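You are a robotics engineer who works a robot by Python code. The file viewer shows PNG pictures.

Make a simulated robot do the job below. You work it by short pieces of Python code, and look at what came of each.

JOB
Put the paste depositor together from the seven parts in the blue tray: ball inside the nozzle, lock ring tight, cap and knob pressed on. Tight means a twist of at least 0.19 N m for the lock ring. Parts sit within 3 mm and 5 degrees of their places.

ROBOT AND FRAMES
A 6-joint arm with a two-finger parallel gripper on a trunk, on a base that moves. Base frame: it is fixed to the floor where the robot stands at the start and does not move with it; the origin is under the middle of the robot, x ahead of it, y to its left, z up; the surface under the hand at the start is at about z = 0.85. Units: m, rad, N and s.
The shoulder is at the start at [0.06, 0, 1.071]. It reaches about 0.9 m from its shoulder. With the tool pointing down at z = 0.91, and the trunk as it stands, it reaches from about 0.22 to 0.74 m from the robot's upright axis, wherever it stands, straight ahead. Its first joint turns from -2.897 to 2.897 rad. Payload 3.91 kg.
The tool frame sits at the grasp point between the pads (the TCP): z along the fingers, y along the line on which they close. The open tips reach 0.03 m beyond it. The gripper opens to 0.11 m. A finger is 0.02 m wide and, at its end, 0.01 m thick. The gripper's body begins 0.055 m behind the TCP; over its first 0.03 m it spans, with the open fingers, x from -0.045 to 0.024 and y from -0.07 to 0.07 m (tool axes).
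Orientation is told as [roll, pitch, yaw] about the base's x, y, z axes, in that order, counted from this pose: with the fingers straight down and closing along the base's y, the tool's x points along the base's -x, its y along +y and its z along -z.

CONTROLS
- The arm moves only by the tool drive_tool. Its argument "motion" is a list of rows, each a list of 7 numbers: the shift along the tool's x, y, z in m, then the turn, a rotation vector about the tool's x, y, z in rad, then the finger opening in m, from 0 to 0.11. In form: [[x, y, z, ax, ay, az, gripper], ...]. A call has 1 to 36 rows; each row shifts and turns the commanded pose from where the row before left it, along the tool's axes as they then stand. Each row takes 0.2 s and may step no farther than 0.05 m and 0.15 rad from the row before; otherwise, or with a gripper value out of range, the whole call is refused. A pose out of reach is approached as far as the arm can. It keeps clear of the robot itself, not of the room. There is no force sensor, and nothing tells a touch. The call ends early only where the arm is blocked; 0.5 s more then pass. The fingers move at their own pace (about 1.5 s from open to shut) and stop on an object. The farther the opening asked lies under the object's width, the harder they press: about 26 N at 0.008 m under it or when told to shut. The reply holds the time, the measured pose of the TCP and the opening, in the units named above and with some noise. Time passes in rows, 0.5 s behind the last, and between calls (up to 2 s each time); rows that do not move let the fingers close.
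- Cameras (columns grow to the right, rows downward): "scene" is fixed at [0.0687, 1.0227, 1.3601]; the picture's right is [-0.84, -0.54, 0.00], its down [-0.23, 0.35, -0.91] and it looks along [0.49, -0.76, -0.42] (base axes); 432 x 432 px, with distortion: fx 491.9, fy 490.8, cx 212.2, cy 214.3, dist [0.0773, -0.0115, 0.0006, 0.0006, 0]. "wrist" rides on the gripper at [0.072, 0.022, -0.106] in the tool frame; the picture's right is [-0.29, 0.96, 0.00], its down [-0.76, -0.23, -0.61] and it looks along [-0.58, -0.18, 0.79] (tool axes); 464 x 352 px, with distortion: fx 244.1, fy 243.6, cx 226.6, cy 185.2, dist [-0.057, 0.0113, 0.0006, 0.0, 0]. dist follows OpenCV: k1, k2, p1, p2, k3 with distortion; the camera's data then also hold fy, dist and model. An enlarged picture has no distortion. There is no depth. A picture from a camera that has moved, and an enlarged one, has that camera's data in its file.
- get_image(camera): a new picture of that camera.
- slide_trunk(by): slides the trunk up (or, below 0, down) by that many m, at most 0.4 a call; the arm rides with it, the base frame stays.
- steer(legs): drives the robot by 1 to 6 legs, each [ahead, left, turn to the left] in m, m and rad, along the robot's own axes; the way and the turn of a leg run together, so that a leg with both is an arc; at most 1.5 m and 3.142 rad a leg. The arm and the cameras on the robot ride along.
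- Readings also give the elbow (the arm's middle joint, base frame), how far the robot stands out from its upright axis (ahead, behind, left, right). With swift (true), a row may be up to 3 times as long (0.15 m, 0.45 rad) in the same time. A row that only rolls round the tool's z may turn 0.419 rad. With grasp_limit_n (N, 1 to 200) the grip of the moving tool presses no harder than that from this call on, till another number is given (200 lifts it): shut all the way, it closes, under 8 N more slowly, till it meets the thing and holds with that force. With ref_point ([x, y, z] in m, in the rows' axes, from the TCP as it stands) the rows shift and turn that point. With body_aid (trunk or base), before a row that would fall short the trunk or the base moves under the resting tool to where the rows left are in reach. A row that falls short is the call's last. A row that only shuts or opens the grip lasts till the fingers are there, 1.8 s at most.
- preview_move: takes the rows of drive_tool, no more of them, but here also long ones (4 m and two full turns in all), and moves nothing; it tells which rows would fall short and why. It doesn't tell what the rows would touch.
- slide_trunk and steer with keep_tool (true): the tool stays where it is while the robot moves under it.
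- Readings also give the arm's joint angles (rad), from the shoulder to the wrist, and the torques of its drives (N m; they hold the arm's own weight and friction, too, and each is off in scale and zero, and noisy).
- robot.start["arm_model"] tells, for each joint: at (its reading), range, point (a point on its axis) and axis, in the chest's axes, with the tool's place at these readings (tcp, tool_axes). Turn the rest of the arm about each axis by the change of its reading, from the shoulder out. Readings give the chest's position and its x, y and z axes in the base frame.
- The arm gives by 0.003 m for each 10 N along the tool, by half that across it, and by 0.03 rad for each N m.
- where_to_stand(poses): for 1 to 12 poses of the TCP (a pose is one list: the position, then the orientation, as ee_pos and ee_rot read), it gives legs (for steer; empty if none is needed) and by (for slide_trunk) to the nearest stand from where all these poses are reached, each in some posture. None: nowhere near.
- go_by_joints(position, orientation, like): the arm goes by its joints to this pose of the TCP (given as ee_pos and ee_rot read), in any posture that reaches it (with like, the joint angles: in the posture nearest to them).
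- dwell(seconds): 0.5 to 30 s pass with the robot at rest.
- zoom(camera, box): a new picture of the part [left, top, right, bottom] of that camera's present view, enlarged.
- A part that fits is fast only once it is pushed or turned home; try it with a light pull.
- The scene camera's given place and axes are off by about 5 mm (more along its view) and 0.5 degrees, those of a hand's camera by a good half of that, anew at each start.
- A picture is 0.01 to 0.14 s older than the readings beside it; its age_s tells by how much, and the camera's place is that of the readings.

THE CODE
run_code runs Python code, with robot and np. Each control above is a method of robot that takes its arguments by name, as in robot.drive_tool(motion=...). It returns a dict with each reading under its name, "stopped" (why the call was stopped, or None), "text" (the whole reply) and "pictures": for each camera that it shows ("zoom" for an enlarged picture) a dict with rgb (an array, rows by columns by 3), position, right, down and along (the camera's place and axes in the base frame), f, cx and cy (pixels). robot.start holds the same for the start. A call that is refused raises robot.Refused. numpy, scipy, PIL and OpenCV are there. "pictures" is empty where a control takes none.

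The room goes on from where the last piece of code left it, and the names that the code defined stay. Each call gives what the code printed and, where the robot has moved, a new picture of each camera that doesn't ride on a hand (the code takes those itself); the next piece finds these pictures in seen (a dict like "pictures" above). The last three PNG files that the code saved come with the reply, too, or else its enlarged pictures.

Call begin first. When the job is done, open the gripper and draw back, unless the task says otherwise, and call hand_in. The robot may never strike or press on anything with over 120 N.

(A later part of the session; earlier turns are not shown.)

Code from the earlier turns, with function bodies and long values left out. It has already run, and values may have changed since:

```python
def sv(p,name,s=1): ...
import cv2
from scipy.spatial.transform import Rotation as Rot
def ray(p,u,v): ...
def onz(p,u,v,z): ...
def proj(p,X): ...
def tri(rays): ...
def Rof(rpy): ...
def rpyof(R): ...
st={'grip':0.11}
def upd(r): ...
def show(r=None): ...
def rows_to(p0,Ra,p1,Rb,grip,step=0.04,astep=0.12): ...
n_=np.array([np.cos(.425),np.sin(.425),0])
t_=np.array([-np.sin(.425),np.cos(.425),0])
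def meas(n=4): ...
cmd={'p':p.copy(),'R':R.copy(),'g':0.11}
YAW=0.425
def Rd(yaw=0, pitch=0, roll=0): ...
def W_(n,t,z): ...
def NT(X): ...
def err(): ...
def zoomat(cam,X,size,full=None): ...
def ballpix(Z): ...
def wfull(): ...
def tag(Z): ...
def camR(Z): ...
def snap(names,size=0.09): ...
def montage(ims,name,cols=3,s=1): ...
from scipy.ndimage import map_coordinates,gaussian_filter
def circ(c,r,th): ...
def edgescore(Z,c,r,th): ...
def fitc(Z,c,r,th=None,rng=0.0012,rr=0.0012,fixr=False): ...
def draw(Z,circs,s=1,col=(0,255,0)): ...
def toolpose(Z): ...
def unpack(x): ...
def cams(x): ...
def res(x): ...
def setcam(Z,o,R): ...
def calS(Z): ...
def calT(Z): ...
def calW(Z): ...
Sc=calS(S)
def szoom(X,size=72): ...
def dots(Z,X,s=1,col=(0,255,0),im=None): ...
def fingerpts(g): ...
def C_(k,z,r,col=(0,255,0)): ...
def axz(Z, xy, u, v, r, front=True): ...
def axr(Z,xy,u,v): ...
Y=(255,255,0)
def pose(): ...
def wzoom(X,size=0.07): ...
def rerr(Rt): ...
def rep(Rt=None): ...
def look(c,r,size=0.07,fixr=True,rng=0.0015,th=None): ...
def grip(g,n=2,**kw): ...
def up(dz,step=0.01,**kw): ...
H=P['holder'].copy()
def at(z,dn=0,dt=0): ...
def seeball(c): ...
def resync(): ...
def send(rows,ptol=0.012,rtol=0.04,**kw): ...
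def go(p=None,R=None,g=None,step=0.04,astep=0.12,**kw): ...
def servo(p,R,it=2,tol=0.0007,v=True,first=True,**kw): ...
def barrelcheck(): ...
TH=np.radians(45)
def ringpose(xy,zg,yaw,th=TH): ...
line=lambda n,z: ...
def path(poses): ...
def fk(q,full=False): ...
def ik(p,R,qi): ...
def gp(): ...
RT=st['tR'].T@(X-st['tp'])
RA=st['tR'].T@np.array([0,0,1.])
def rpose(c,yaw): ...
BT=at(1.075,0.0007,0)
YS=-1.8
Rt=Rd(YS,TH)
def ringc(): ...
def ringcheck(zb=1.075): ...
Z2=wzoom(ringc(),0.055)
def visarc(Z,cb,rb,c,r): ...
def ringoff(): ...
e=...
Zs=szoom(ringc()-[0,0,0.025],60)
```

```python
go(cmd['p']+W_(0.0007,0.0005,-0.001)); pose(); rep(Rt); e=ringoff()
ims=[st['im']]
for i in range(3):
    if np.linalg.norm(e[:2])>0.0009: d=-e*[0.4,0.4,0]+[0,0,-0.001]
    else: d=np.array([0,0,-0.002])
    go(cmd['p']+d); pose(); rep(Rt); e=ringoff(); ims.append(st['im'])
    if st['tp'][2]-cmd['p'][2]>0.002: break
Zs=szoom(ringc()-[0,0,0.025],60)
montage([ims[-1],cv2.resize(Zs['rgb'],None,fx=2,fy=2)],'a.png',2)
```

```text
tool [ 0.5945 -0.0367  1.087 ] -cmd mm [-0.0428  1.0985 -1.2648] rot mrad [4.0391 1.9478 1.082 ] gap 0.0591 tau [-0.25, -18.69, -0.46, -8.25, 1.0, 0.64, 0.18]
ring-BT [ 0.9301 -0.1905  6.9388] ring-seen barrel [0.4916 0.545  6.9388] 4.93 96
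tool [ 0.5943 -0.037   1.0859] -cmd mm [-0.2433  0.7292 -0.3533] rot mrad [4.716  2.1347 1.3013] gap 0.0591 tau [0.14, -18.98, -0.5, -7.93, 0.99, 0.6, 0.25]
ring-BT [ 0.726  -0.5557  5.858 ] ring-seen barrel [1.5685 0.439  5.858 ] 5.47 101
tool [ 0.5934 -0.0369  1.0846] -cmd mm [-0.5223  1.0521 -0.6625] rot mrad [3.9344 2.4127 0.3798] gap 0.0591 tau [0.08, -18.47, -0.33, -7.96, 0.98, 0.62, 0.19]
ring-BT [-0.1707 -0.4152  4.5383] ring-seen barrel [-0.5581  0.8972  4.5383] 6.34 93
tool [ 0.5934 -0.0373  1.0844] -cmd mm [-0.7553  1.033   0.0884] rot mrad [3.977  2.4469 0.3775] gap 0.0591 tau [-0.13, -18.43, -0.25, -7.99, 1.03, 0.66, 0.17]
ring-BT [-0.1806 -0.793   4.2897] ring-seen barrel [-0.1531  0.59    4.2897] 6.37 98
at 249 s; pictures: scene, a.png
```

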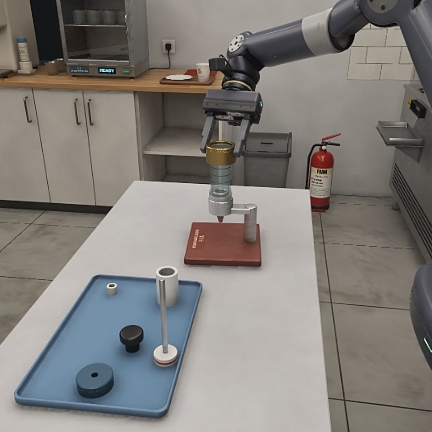

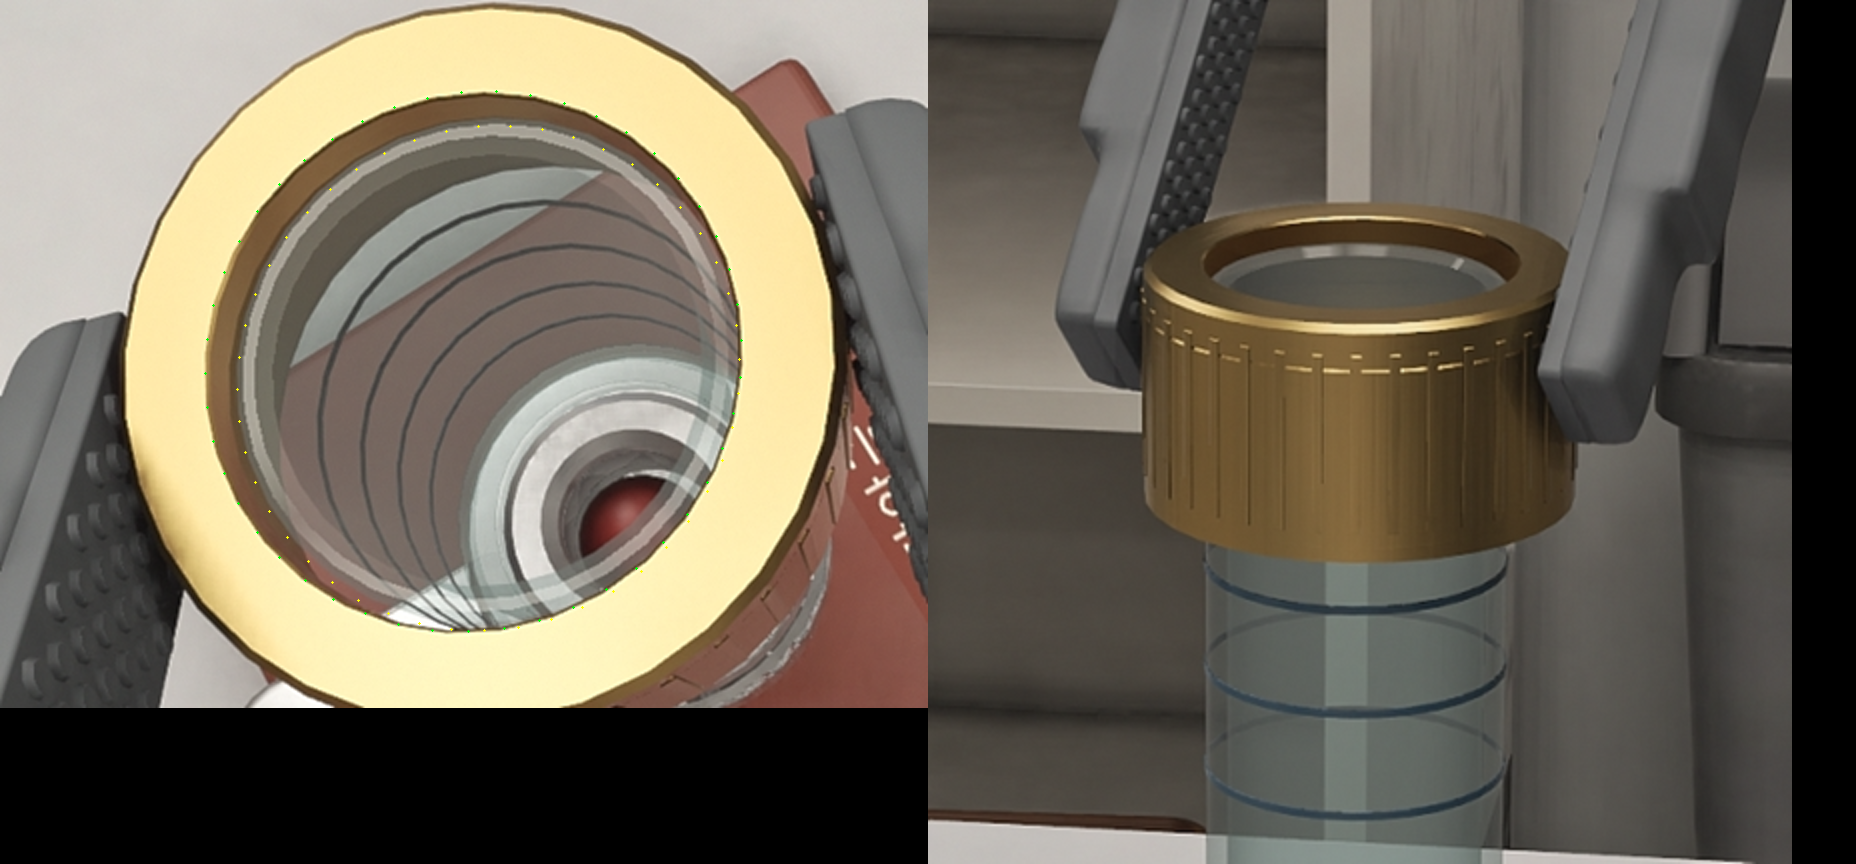

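```python
def down_watch(steps,lag=0.0025,R=None):
    for d in steps:
        d=np.array([0,0,-d]) if np.isscalar(d) else d
        go(cmd['p']+d,step=0.003); pose(); rep(R)
        if st['tp'][2]-cmd['p'][2]>lag: print('lag'); return False
    return True
down_watch([0.003,0.004,0.008,0.012],R=Rt)
print(NT(ringc()-BT)*1000)
Zs=szoom(at(1.02),100); Z=wzoom(ringc(),0.08)
montage([Z['rgb'],Zs['rgb']],'a.png',2,2)
```

```text
tool [ 0.5932 -0.0371  1.0816] -cmd mm [-0.9652  1.1844  0.3474] rot mrad [4.7677 2.1242 0.5438] gap 0.0591 tau [0.07, -18.79, -0.67, -7.89, 0.94, 0.64, 0.21]
tool [ 0.593  -0.0376  1.0775] -cmd mm [-1.1221  0.6748  0.2311] rot mrad [3.5756 2.2755 1.0515] gap 0.0591 tau [0.28, -18.94, -0.37, -7.88, 1.0, 0.64, 0.18]
tool [ 0.5936 -0.0372  1.0686] -cmd mm [-0.5059  1.1263 -0.7031] rot mrad [4.6379 2.294  0.6688] gap 0.0591 tau [-0.09, -18.83, -0.65, -7.54, 1.02, 0.59, 0.18]
tool [ 0.5937 -0.0386  1.0573] -cmd mm [-0.4162 -0.2888  0.0432] rot mrad [4.6299 1.8668 1.6218] gap 0.0591 tau [-0.01, -18.88, -0.67, -8.02, 1.03, 0.63, 0.18]
[  0.1463  -2.1076 -22.7457]
at 254 s; pictures: scene, a.png
```

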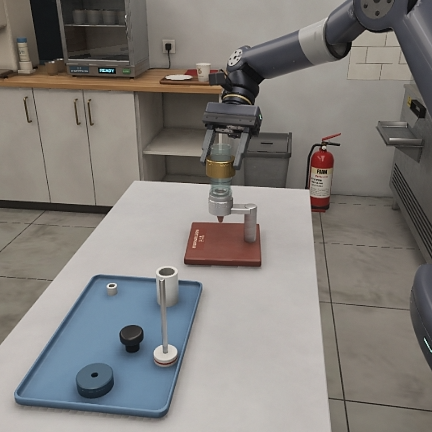

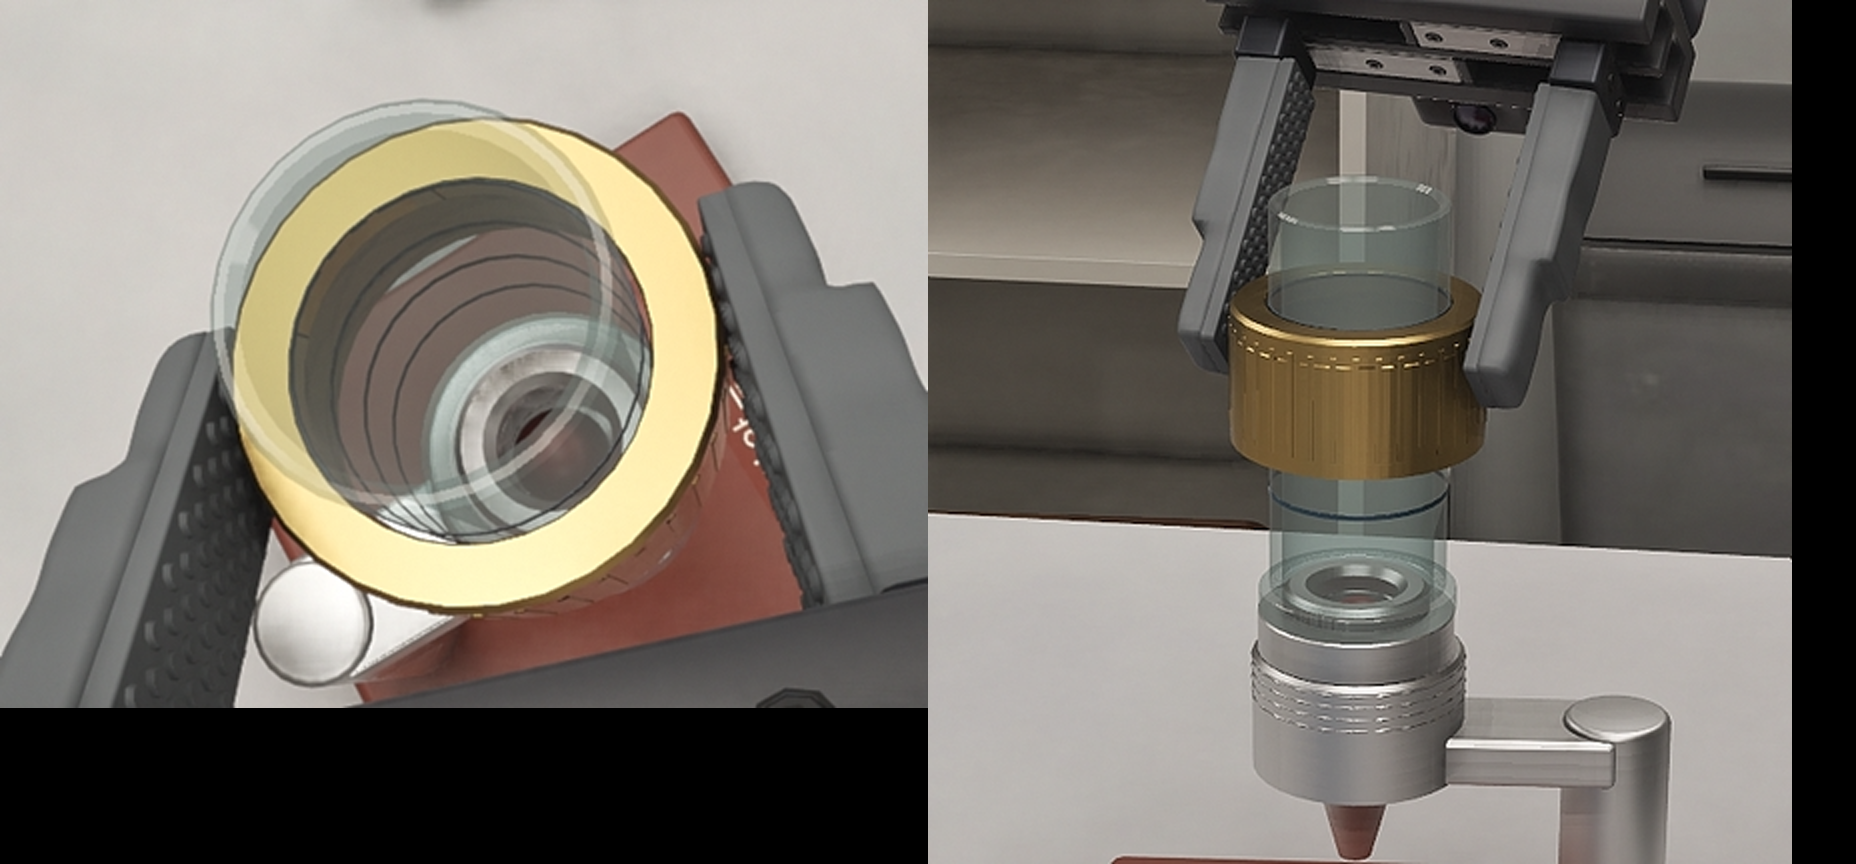

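```python
def rot_about(c,rv):
    dR=Rot.from_rotvec(rv).as_matrix(); return c+dR@(cmd['p']-c),dR@cmd['R']
p_,R_2=rot_about(cmd['p']+cmd['R']@RT,-0.003*n_-0.001*t_)
go(p_+W_(0,0.0009,-0.01),R_2,step=0.003); pose(); rep(Rt); print(NT(ringc()-H)*1000)
for k in range(3):
    e=(ringc()-at(0,0.0003,-0.0002))*[1,1,0]
    okk=down_watch([-0.4*e+[0,0,-0.013]],R=Rt); print(NT(ringc()-H)*1000)
    if not okk: break
Zs=szoom(at(1.02),110); Zs2=szoom(at(0.975),50); Z=wzoom(ringc(),0.12)
montage([Z['rgb'],Zs['rgb'],Zs2['rgb']],'a.png',2,2)
```

```text
tool [ 0.5938 -0.0376  1.046 ] -cmd mm [-0.3734 -0.2406 -1.3273] rot mrad [-5.2013  2.4517  0.0234] gap 0.0591 tau [-0.08, -18.98, -0.42, -7.69, 0.97, 0.67, 0.16]
[ 0.9004 -1.1995 75.2355]
tool [ 0.5934 -0.0362  1.034 ] -cmd mm [-0.479   0.8275 -0.295 ] rot mrad [-5.8291  1.3814 -0.2036] gap 0.0591 tau [0.07, -18.77, -0.78, -7.7, 0.95, 0.7, 0.14]
[ 0.5629  0.2644 63.2636]
tool [ 0.5947 -0.038   1.0217] -cmd mm [ 0.9571 -0.7826  0.3775] rot mrad [-4.9327  2.5699  0.3885] gap 0.0591 tau [-0.08, -19.5, -0.42, -7.57, 0.94, 0.74, 0.13]
[ 1.8805 -1.5249 50.9432]
tool [ 0.5936 -0.0371  1.0068] -cmd mm [ 0.4341 -0.4974 -1.4831] rot mrad [-5.1575  1.6739 -0.0562] gap 0.0591 tau [-0.17, -19.32, -0.55, -7.24, 0.88, 0.74, 0.2]
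[ 0.7353 -0.7123 36.0827]
at 261 s; pictures: scene, a.png
```

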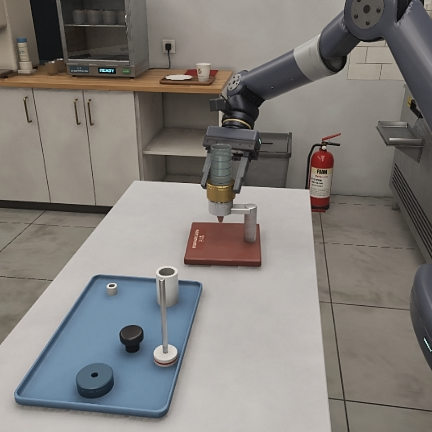

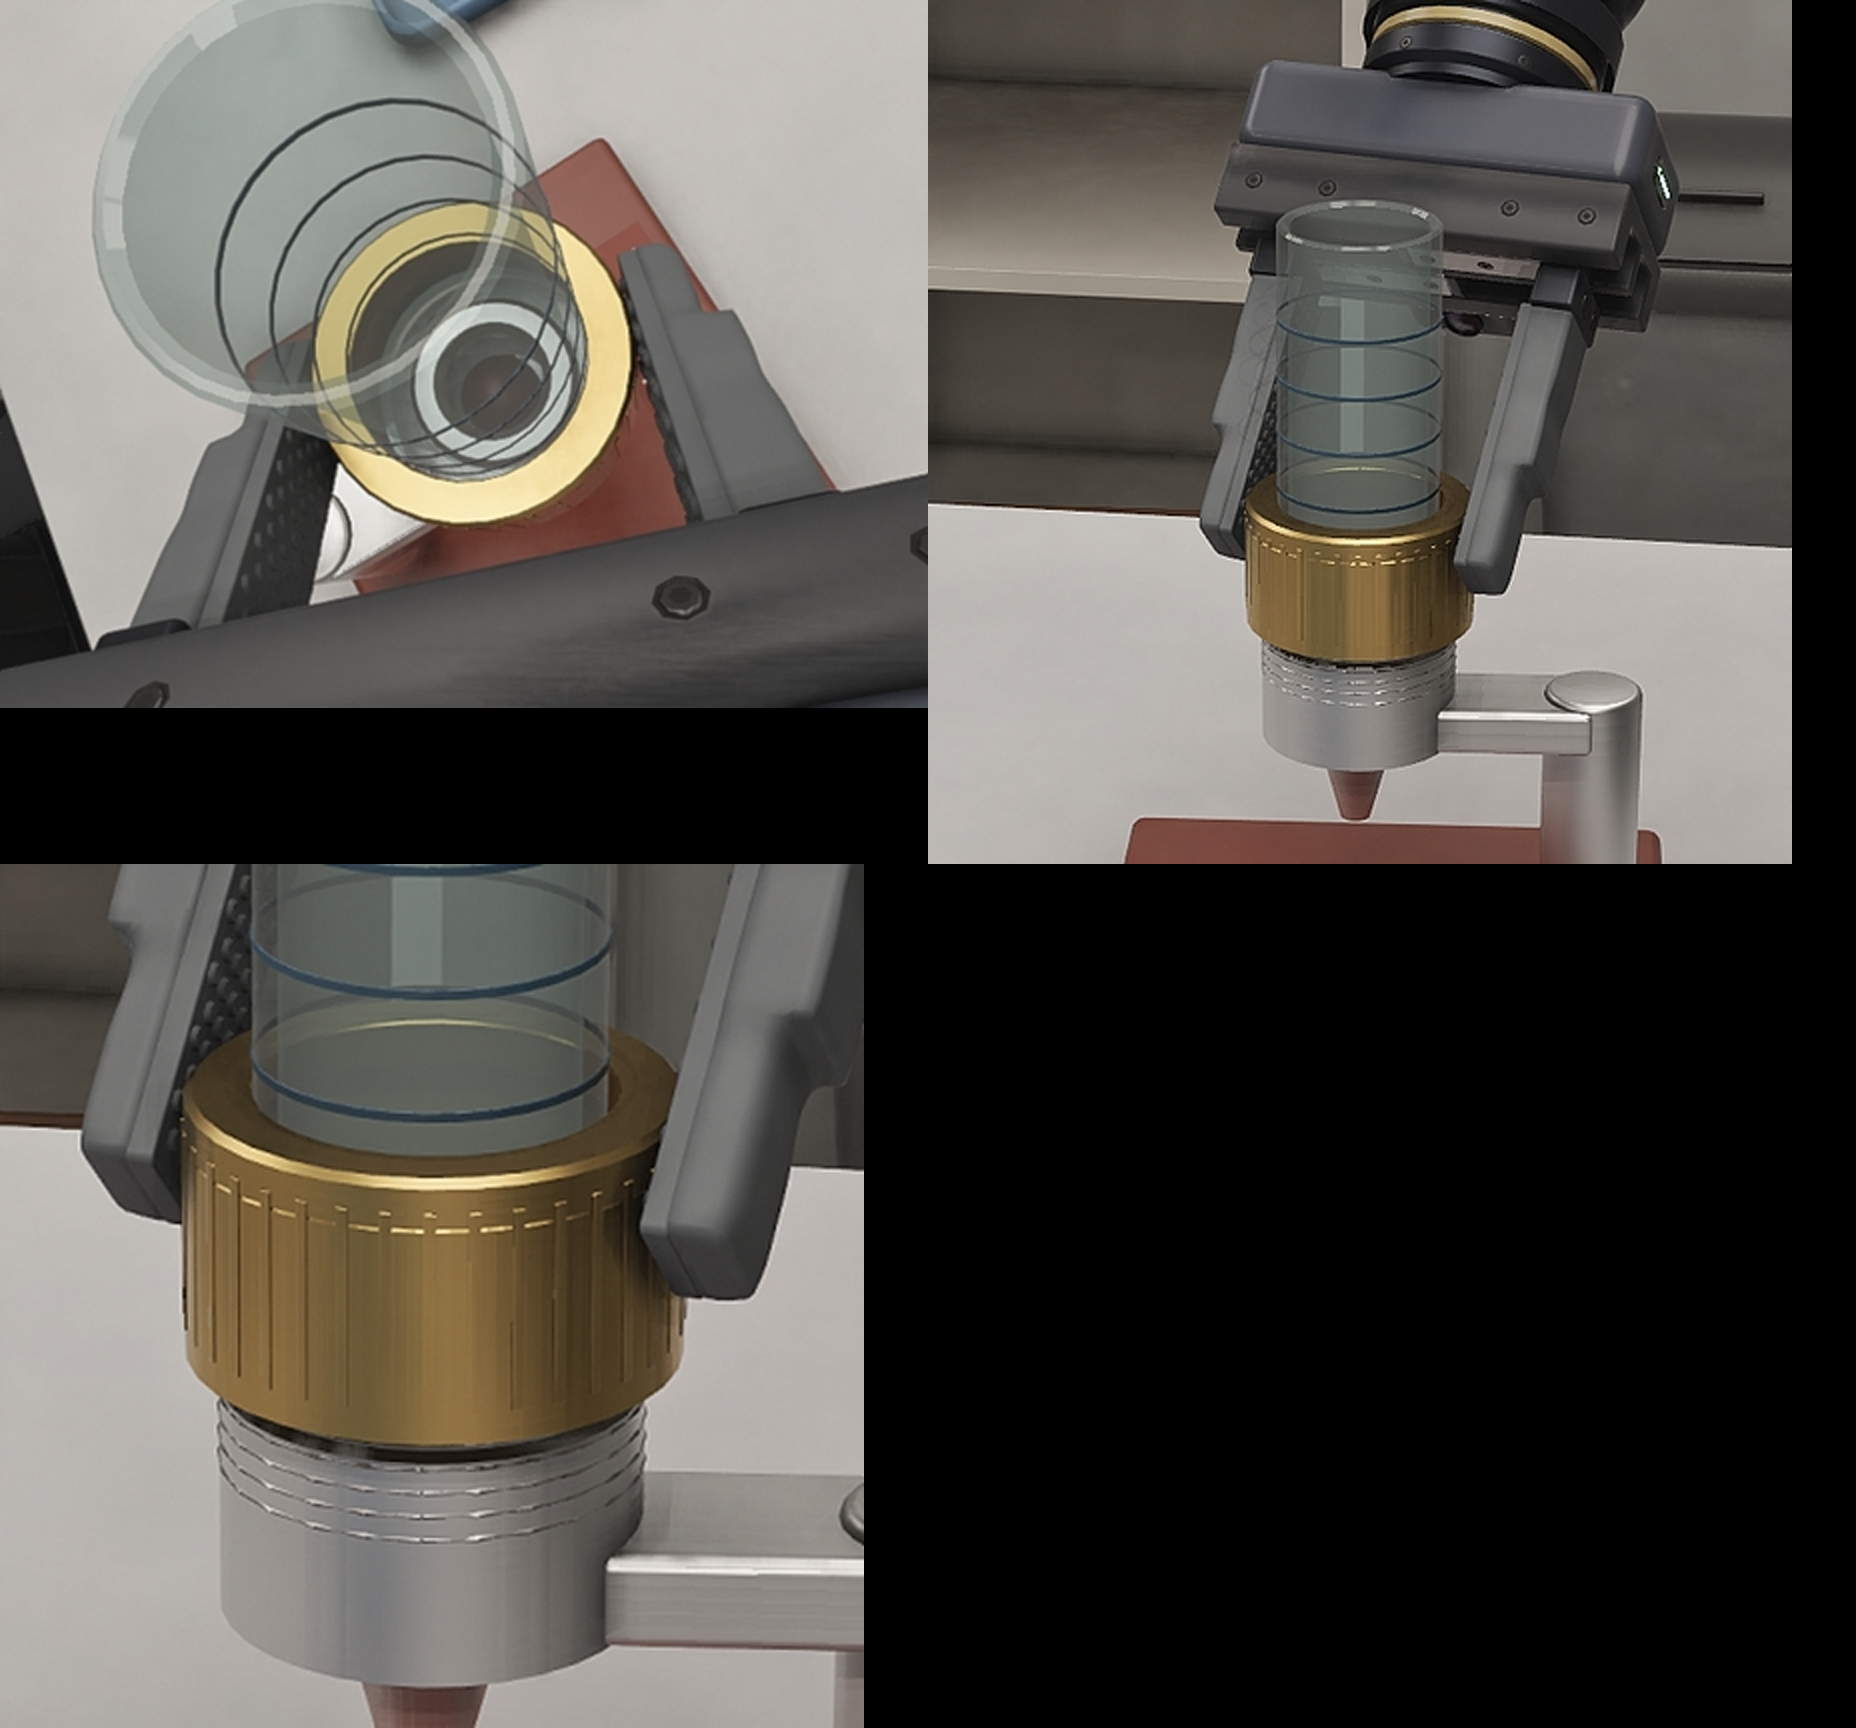

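```python
for k in range(7):
    okk=down_watch([0.003 if k<4 else 0.002],lag=0.0018,R=Rt); print('   ring top',NT(ringc()-H)*1000)
    if not okk: break
Zs2=szoom(at(0.975),50); Z=wzoom(ringc(),0.12)
X,r_,sc_=fitc(Z,ringc(),0.0281,fixr=True,rng=0.0006); print('slip',NT(X-ringc())*1000)
montage([Z['rgb'],Zs2['rgb']],'a.png',2,2)
```

```text
tool [ 0.5928 -0.0365  1.0047] -cmd mm [-0.311   0.1473 -0.6173] rot mrad [-3.0076 -0.1377 -0.8115] gap 0.0591 tau [0.54, -19.3, -0.45, -6.93, 0.68, 1.07, 0.2]
   ring top [ 0.0088 -0.0588 33.9804]
tool [ 0.593  -0.0356  1.0038] -cmd mm [-0.1501  1.0839  1.5125] rot mrad [-3.6967 -1.4183 -2.7663] gap 0.0591 tau [0.83, -17.42, -0.66, -5.15, -0.1, 1.29, 0.12]
   ring top [ 0.1999  0.8679 33.1059]
tool [ 0.593  -0.0356  1.0038] -cmd mm [-0.1873  1.0085  4.5156] rot mrad [-3.4471 -1.4828 -2.7652] gap 0.0591 tau [0.8, -13.67, -0.26, -4.28, -0.81, 0.36, 0.07]
lag
   ring top [ 0.1631  0.7938 33.1122]
slip [ 0.3567 -0.3777  0.    ]
at 264 s; pictures: scene, a.png
```

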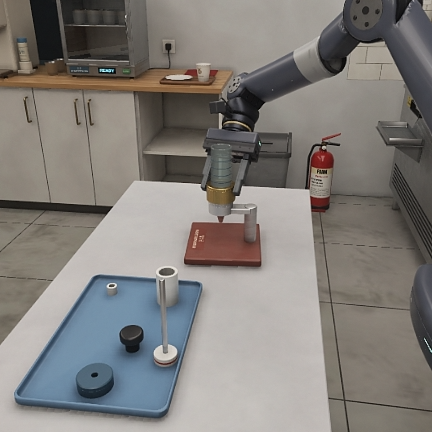

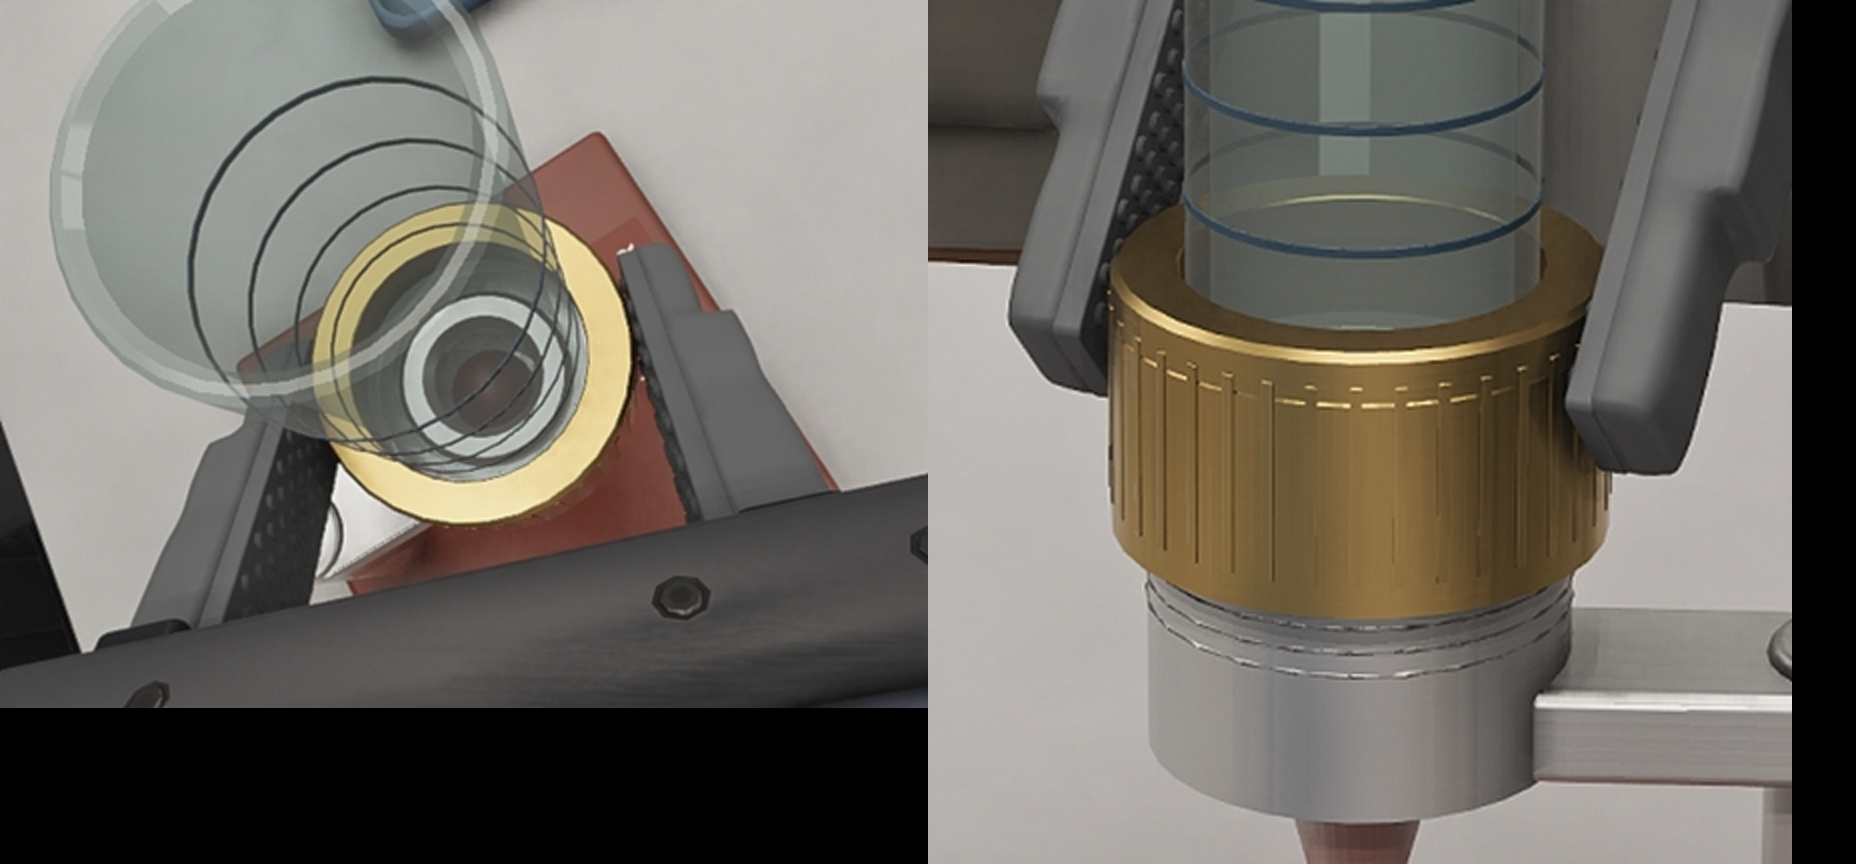

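```python
def tau(n=6):
    meas(n); return st['T'].mean(0)
def wrench(tq,base,c):
    q=np.array(st['r']['joint angles']); _,_,pts,axs=fk(q,True); idx=[0,1,3,4,5,6]
    J=np.array([np.r_[np.cross(axs[i],c-pts[i]),axs[i]] for i in idx]); d=-(tq-base)[idx]
    sg=np.array([0.4,0.5,0.4,0.06,0.06,0.03]); A=np.vstack([J/sg[:,None],np.diag([1/30]*3+[1/0.1,1/0.1,1/1.0])])
    w=np.linalg.lstsq(A,np.r_[d/sg,np.zeros(6)],rcond=None)[0]; return NT(w[:3]),NT(w[3:])
base=np.array([0,-19.2,-0.5,-7.6,0.94,0.72,0.17])
print(wrench(tau(),base,ringc()-[0,0,0.03]))
up(0.002,0.002); pose(); print(NT(ringc()-H)*1000,wrench(tau(),base,ringc()-[0,0,0.03]))
for d in [(0,-0.0012),(0,-0.001),(0,0.0022),(0,0.0012),(0,-0.0015)]:
    go(cmd['p']+W_(d[0],d[1],0)); pose(); print(d,NT(ringc()-H)*1000,NT(cmd['p']+cmd['R']@RT-H)*1000,wrench(tau(4),base,ringc()-[0,0,0.03]))
    if ringc()[2]-H[2]<0.0315: break
sv(szoom(at(0.975),50),'a.png',2)
```

```text
(array([ 2.9181, -0.0462,  9.8245]), array([-0.0386,  0.0597, -0.1509]))
[ 0.1411  0.7565 33.0831] (array([ 5.1691, -0.1925,  5.0566]), array([-0.0434,  0.0606, -0.1354]))
(0, -0.0012) [ 0.1889  0.7674 33.0952] [ 0.3143 -1.4036 30.6005] (array([2.956 , 1.411 , 5.3879]), array([-0.0564,  0.0719, -0.046 ]))
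(0, -0.001) [ 0.141   0.7184 33.0732] [ 0.3143 -2.4036 30.6005] (array([2.2641, 5.0358, 5.7172]), array([-0.0766,  0.0802,  0.0232]))
(0, 0.0022) [ 0.0996  0.7065 33.0765] [ 0.3143 -0.2036 30.6005] (array([ 3.1795, -0.3994,  5.1899]), array([-0.0221,  0.0407, -0.0756]))
(0, 0.0012) [-0.1168  0.0007 32.5499] [ 0.3143  0.9964 30.6005] (array([ 3.4745, -2.1143,  4.7757]), array([-0.0201,  0.037 , -0.1211]))
(0, -0.0015) [-0.1022 -0.0384 32.5499] [ 0.3143 -0.5036 30.6005] (array([ 5.9709, -0.4687,  2.2939]), array([-0.0226,  0.0562, -0.1281]))
at 286 s; pictures: scene, a.png
```

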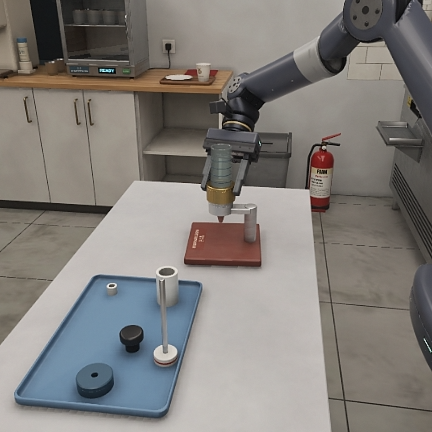

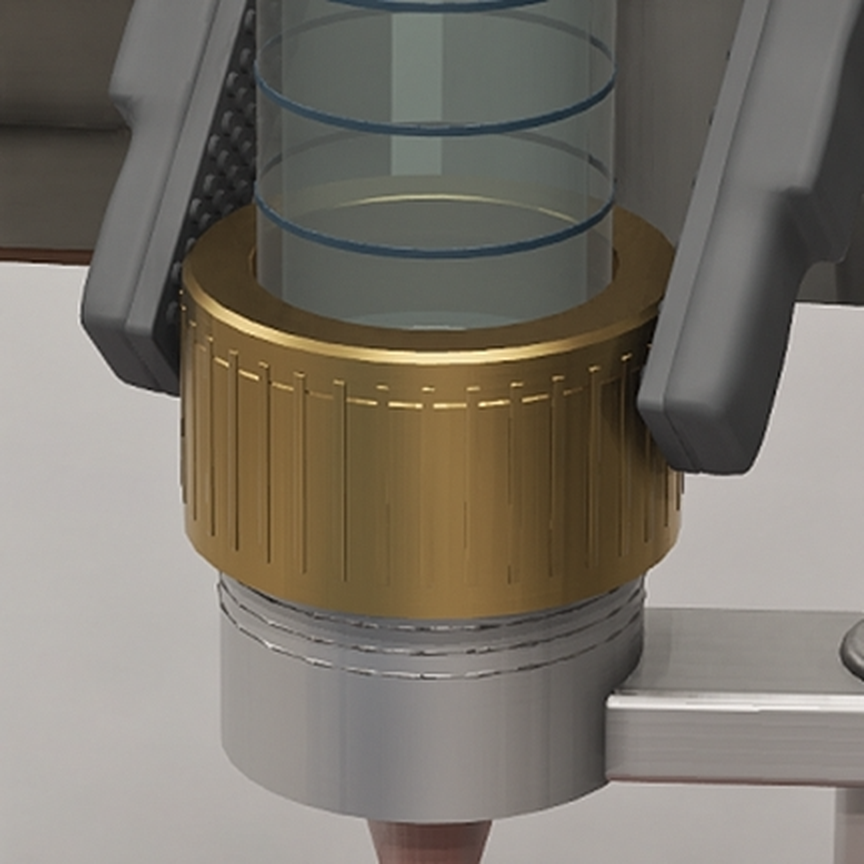

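```python
AXC=at(0,0.0006,-0.0004)
def arc_rows(dang,dz=0,step=0.075,c=None,g=None):
    c=AXC if c is None else c; g=cmd['g'] if g is None else g
    n=int(np.ceil(abs(dang)/step-1e-9)); p,R=cmd['p'].copy(),cmd['R'].copy(); rows=[]
    dR=Rot.from_rotvec([0,0,dang/n]).as_matrix()
    for i in range(n):
        q=c+dR@(p-c)+[0,0,dz/n]; Q=dR@R; rows+=rows_to(p,R,q,Q,g,1,1); p,R=q,Q
    return rows
def yawnow(): 
    y=np.arctan2(-cmd['R'][0,1],cmd['R'][1,1])-YAW; return (y+4.5)%(2*np.pi)-4.5
def arc(dang,dz=0,step=0.075,**kw):
    rows=arc_rows(dang,dz,step); assert -3.0<yawnow()+dang<-1.3
    tx=robot.preview_move(motion=rows[:36])['text']; assert tx.startswith('every row'),tx
    send(rows,**kw)
grip(0.0,2,grasp_limit_n=10)
go(cmd['p']+W_(0.0003,0,0))
turned=0; ims=[]
for k in range(4):
    arc(-0.25,-0.0002); turned+=0.25; pose(); tq=tau(3)
    print(round(yawnow(),2),'ring',NT(ringc()-H)*1000,'cmd',NT(cmd['p']+cmd['R']@RT-H)*1000,'yaw lag',round(rerr(cmd['R'])[2],4),'tau',tq.round(2),'gap',round(st['gap'],4))
    ims.append(szoom(at(0.975),50)['rgb'])
    if abs(tq[6]-0.17)>0.25: break
montage(ims,'a.png',2,2)
```

```text
-2.05 ring [ 0.0282  0.0653 31.5821] cmd [ 0.5883 -0.5039 30.4005] yaw lag -0.0013 tau [  0.61 -15.39  -0.45  -4.88  -0.33   0.97   0.25] gap 0.0594
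-2.3 ring [ 0.0806 -0.4303 31.4876] cmd [ 0.5629 -0.4977 30.2005] yaw lag -0.0037 tau [ -0.46 -14.26  -0.44  -5.1    0.17   0.73   0.15] gap 0.0591
-2.55 ring [ 0.0541  0.1526 31.435 ] cmd [ 0.5399 -0.4855 30.0005] yaw lag -0.0049 tau [ -0.21 -11.81  -0.5   -3.37  -0.46   0.84   0.2 ] gap 0.0591
-2.8 ring [-0.1337  0.394  30.6166] cmd [ 0.5206 -0.468  29.8005] yaw lag -0.0078 tau [ -0.76 -11.86  -0.52  -4.61   0.06   0.68   0.13] gap 0.0591
at 299 s; pictures: scene, a.png
```

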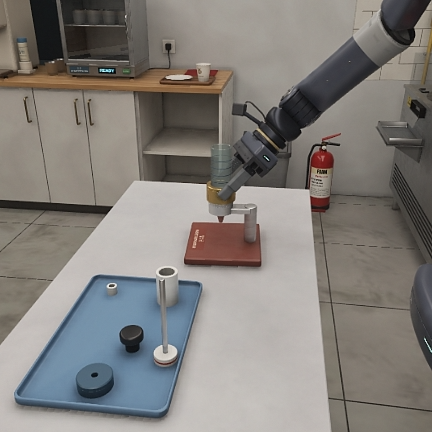

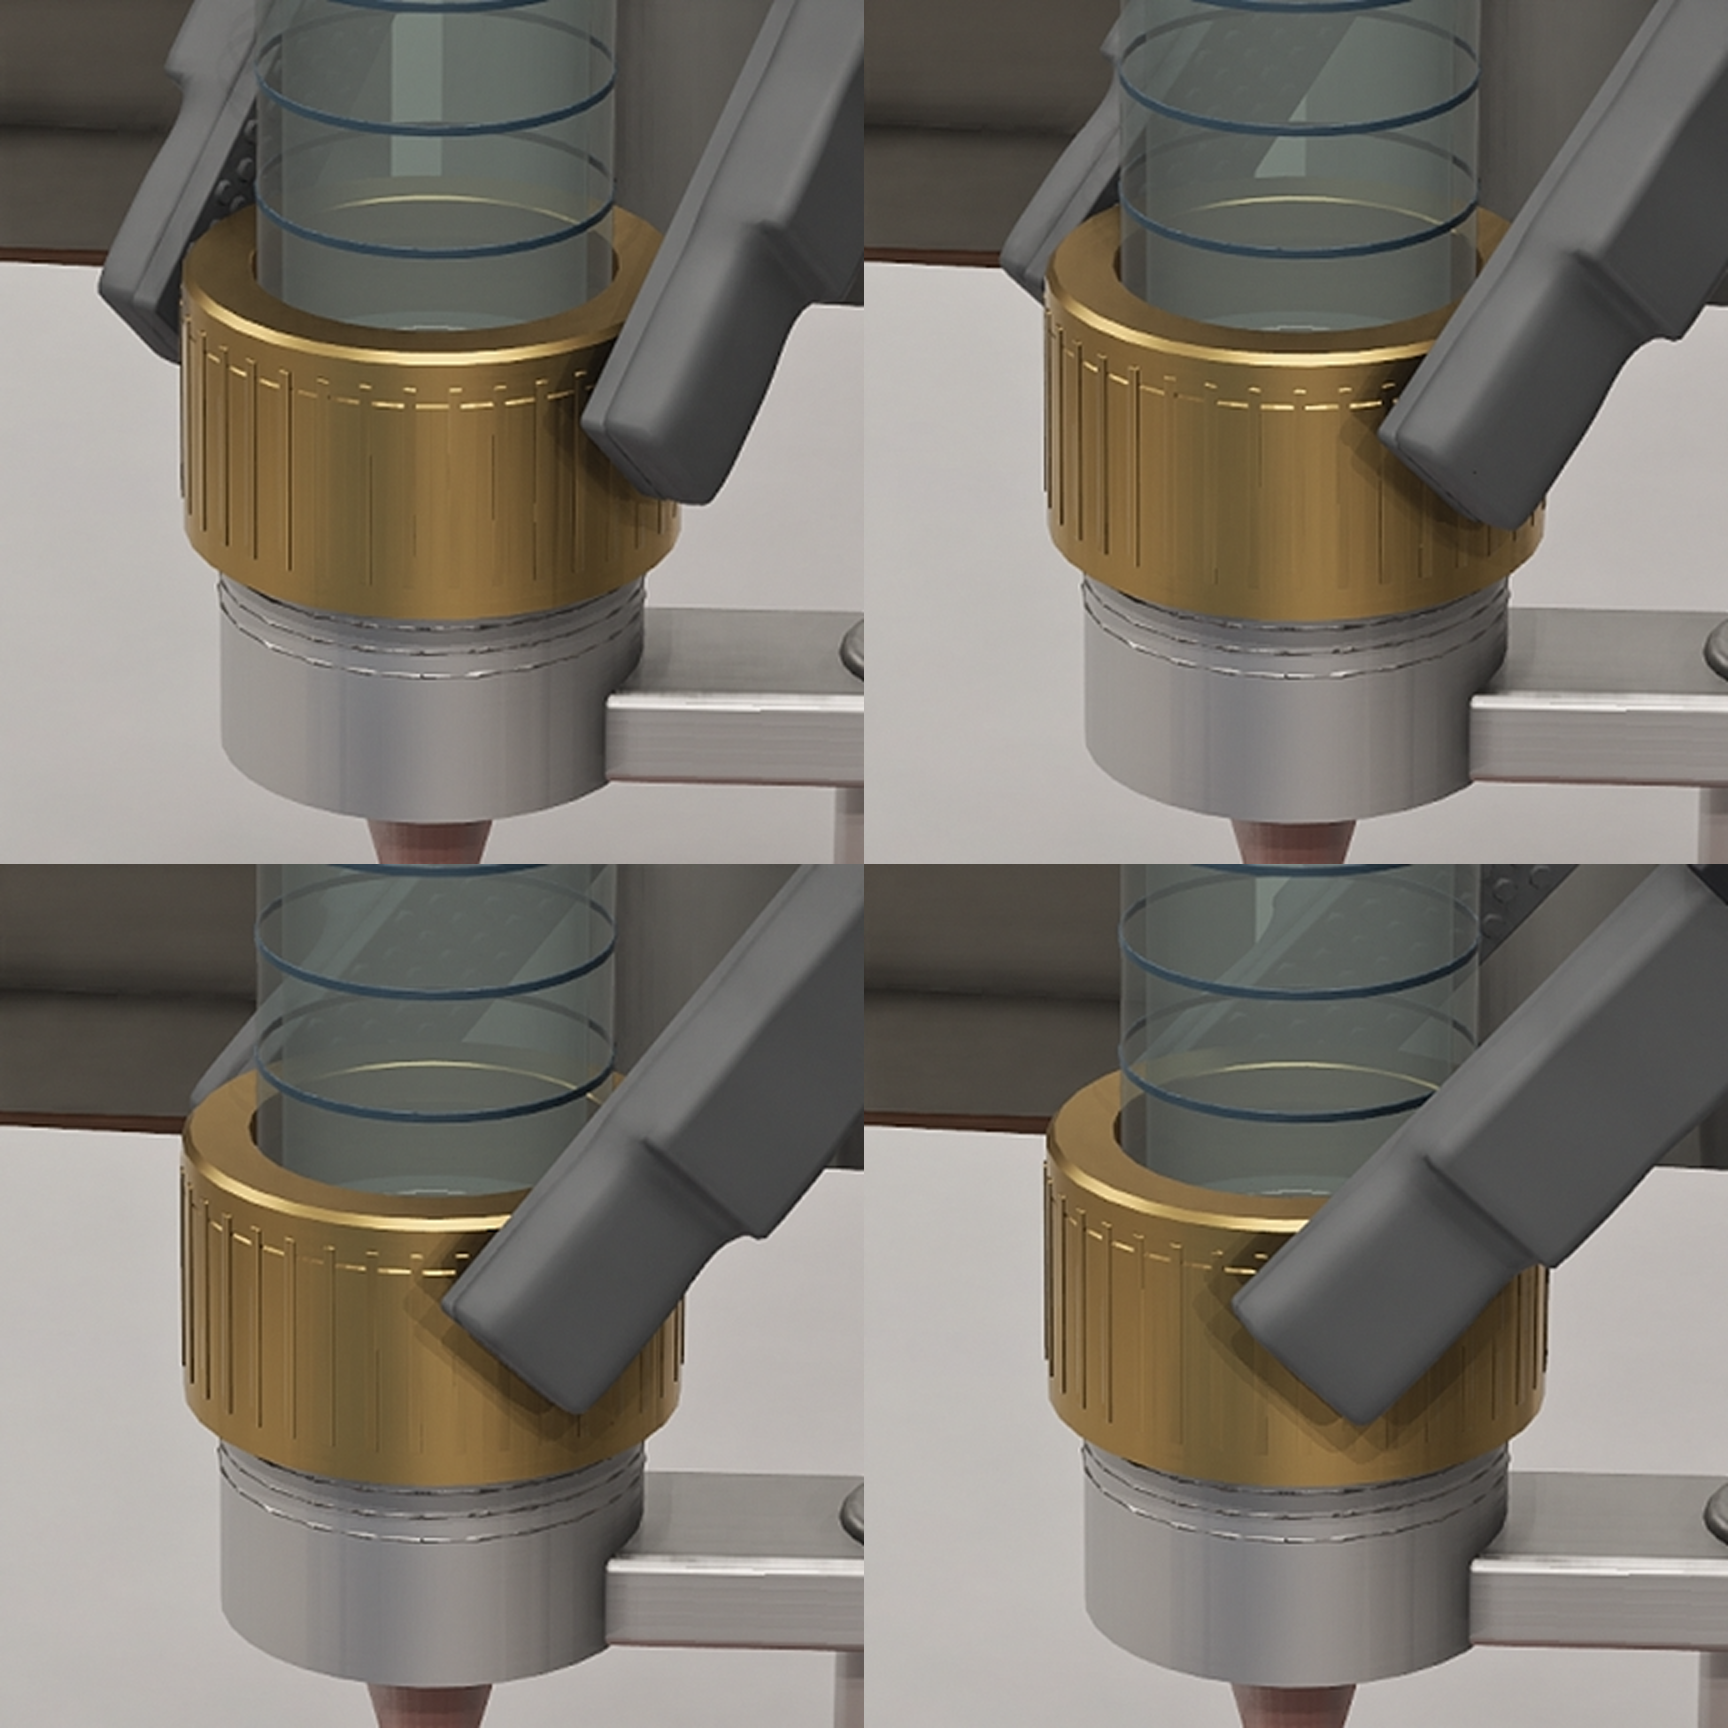

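```python
def ringz(z0):
    Zs=szoom(at(0.975),50); im=Zs['rgb'].astype(float); g=gaussian_filter((im[...,0]-im[...,2])/(im.sum(2)+20),0.7)
    a0=np.arctan2(*(Sc['position']-H)[1::-1]); th=a0+np.linspace(-0.7,0.5,40); zs=z0-0.033+np.arange(-0.005,0.005,0.00005); v=[]
    for z in zs:
        q=proj(Zs,circ(at(z),0.0296,th)); v.append(np.median(map_coordinates(g,[q[:,1],q[:,0]],order=1)))
    v=np.array(v); mid=(v[:10].mean()+v[-10:].mean())/2; i=np.argmax(v>mid); st['Zs']=Zs
    return zs[i]+0.033
zr=ringz(0.997); print('ring top',zr); zlog=[(turned,zr)]
OFFR=W_(0.0005,-0.0004,0)
def regrip(y=-1.42,f=10):
    grip(0.072,2)
    rows=arc_rows(y-yawnow(),0,0.13); assert robot.preview_move(motion=rows)['text'].startswith('every'); send(rows)
    p,R=rpose(at(zr+0.0005)+OFFR,y); assert np.linalg.norm(p-cmd['p'])<0.004; go(p,R)
    pose(); st['e0']=NT(ringc()-at(zr))*1000; st['t0']=tau(2)
    grip(0.063,1); grip(0.0,5,grasp_limit_n=f)
def stroke(parts=3,y1=-2.87):
    global turned,zr
    d=(y1-yawnow())/parts; out=[]
    for k in range(parts):
        arc(d,d*0.0005); turned-=d; tq=tau(2); out.append(tq[6].round(2))
        if abs(tq[6]-0.17)>0.2: break
    z1=ringz(zr); print('turned %.2f'%turned,'z %.4f dz %.2f'%(z1,(z1-zr)*1000),'tau7',out,'free',st['t0'][6].round(2),'e0',st['e0'].round(1),'gap',round(st['gap'],4),'tau',tq.round(1)); dz=z1-zr; zr=z1; zlog.append((turned,zr))
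    return abs(tq[6]-0.17)>0.2 or dz>-0.0004
ims=[]
for k in range(2):
    regrip(); ims.append(szoom(at(1.0),110)['rgb']); stop=stroke(); ims.append(st['Zs']['rgb'])
    if stop: break
montage(ims,'a.png',2,2)
```

```text
ring top 0.99635
turned 2.45 z 0.9955 dz -0.80 tau7 [np.float64(0.24), np.float64(0.12), np.float64(0.21)] free 0.18 e0 [-1.1 -0.6 -0.5] gap 0.059 tau [ -0.8 -11.   -0.4  -4.1  -0.    0.5   0.2]
turned 3.90 z 0.9949 dz -0.60 tau7 [np.float64(0.2), np.float64(0.14), np.float64(0.22)] free 0.2 e0 [-0.2 -0.5 -2.8] gap 0.0593 tau [  1.3 -12.9  -0.4  -5.3   0.2   0.1   0.2]
at 332 s; pictures: scene, a.png
```

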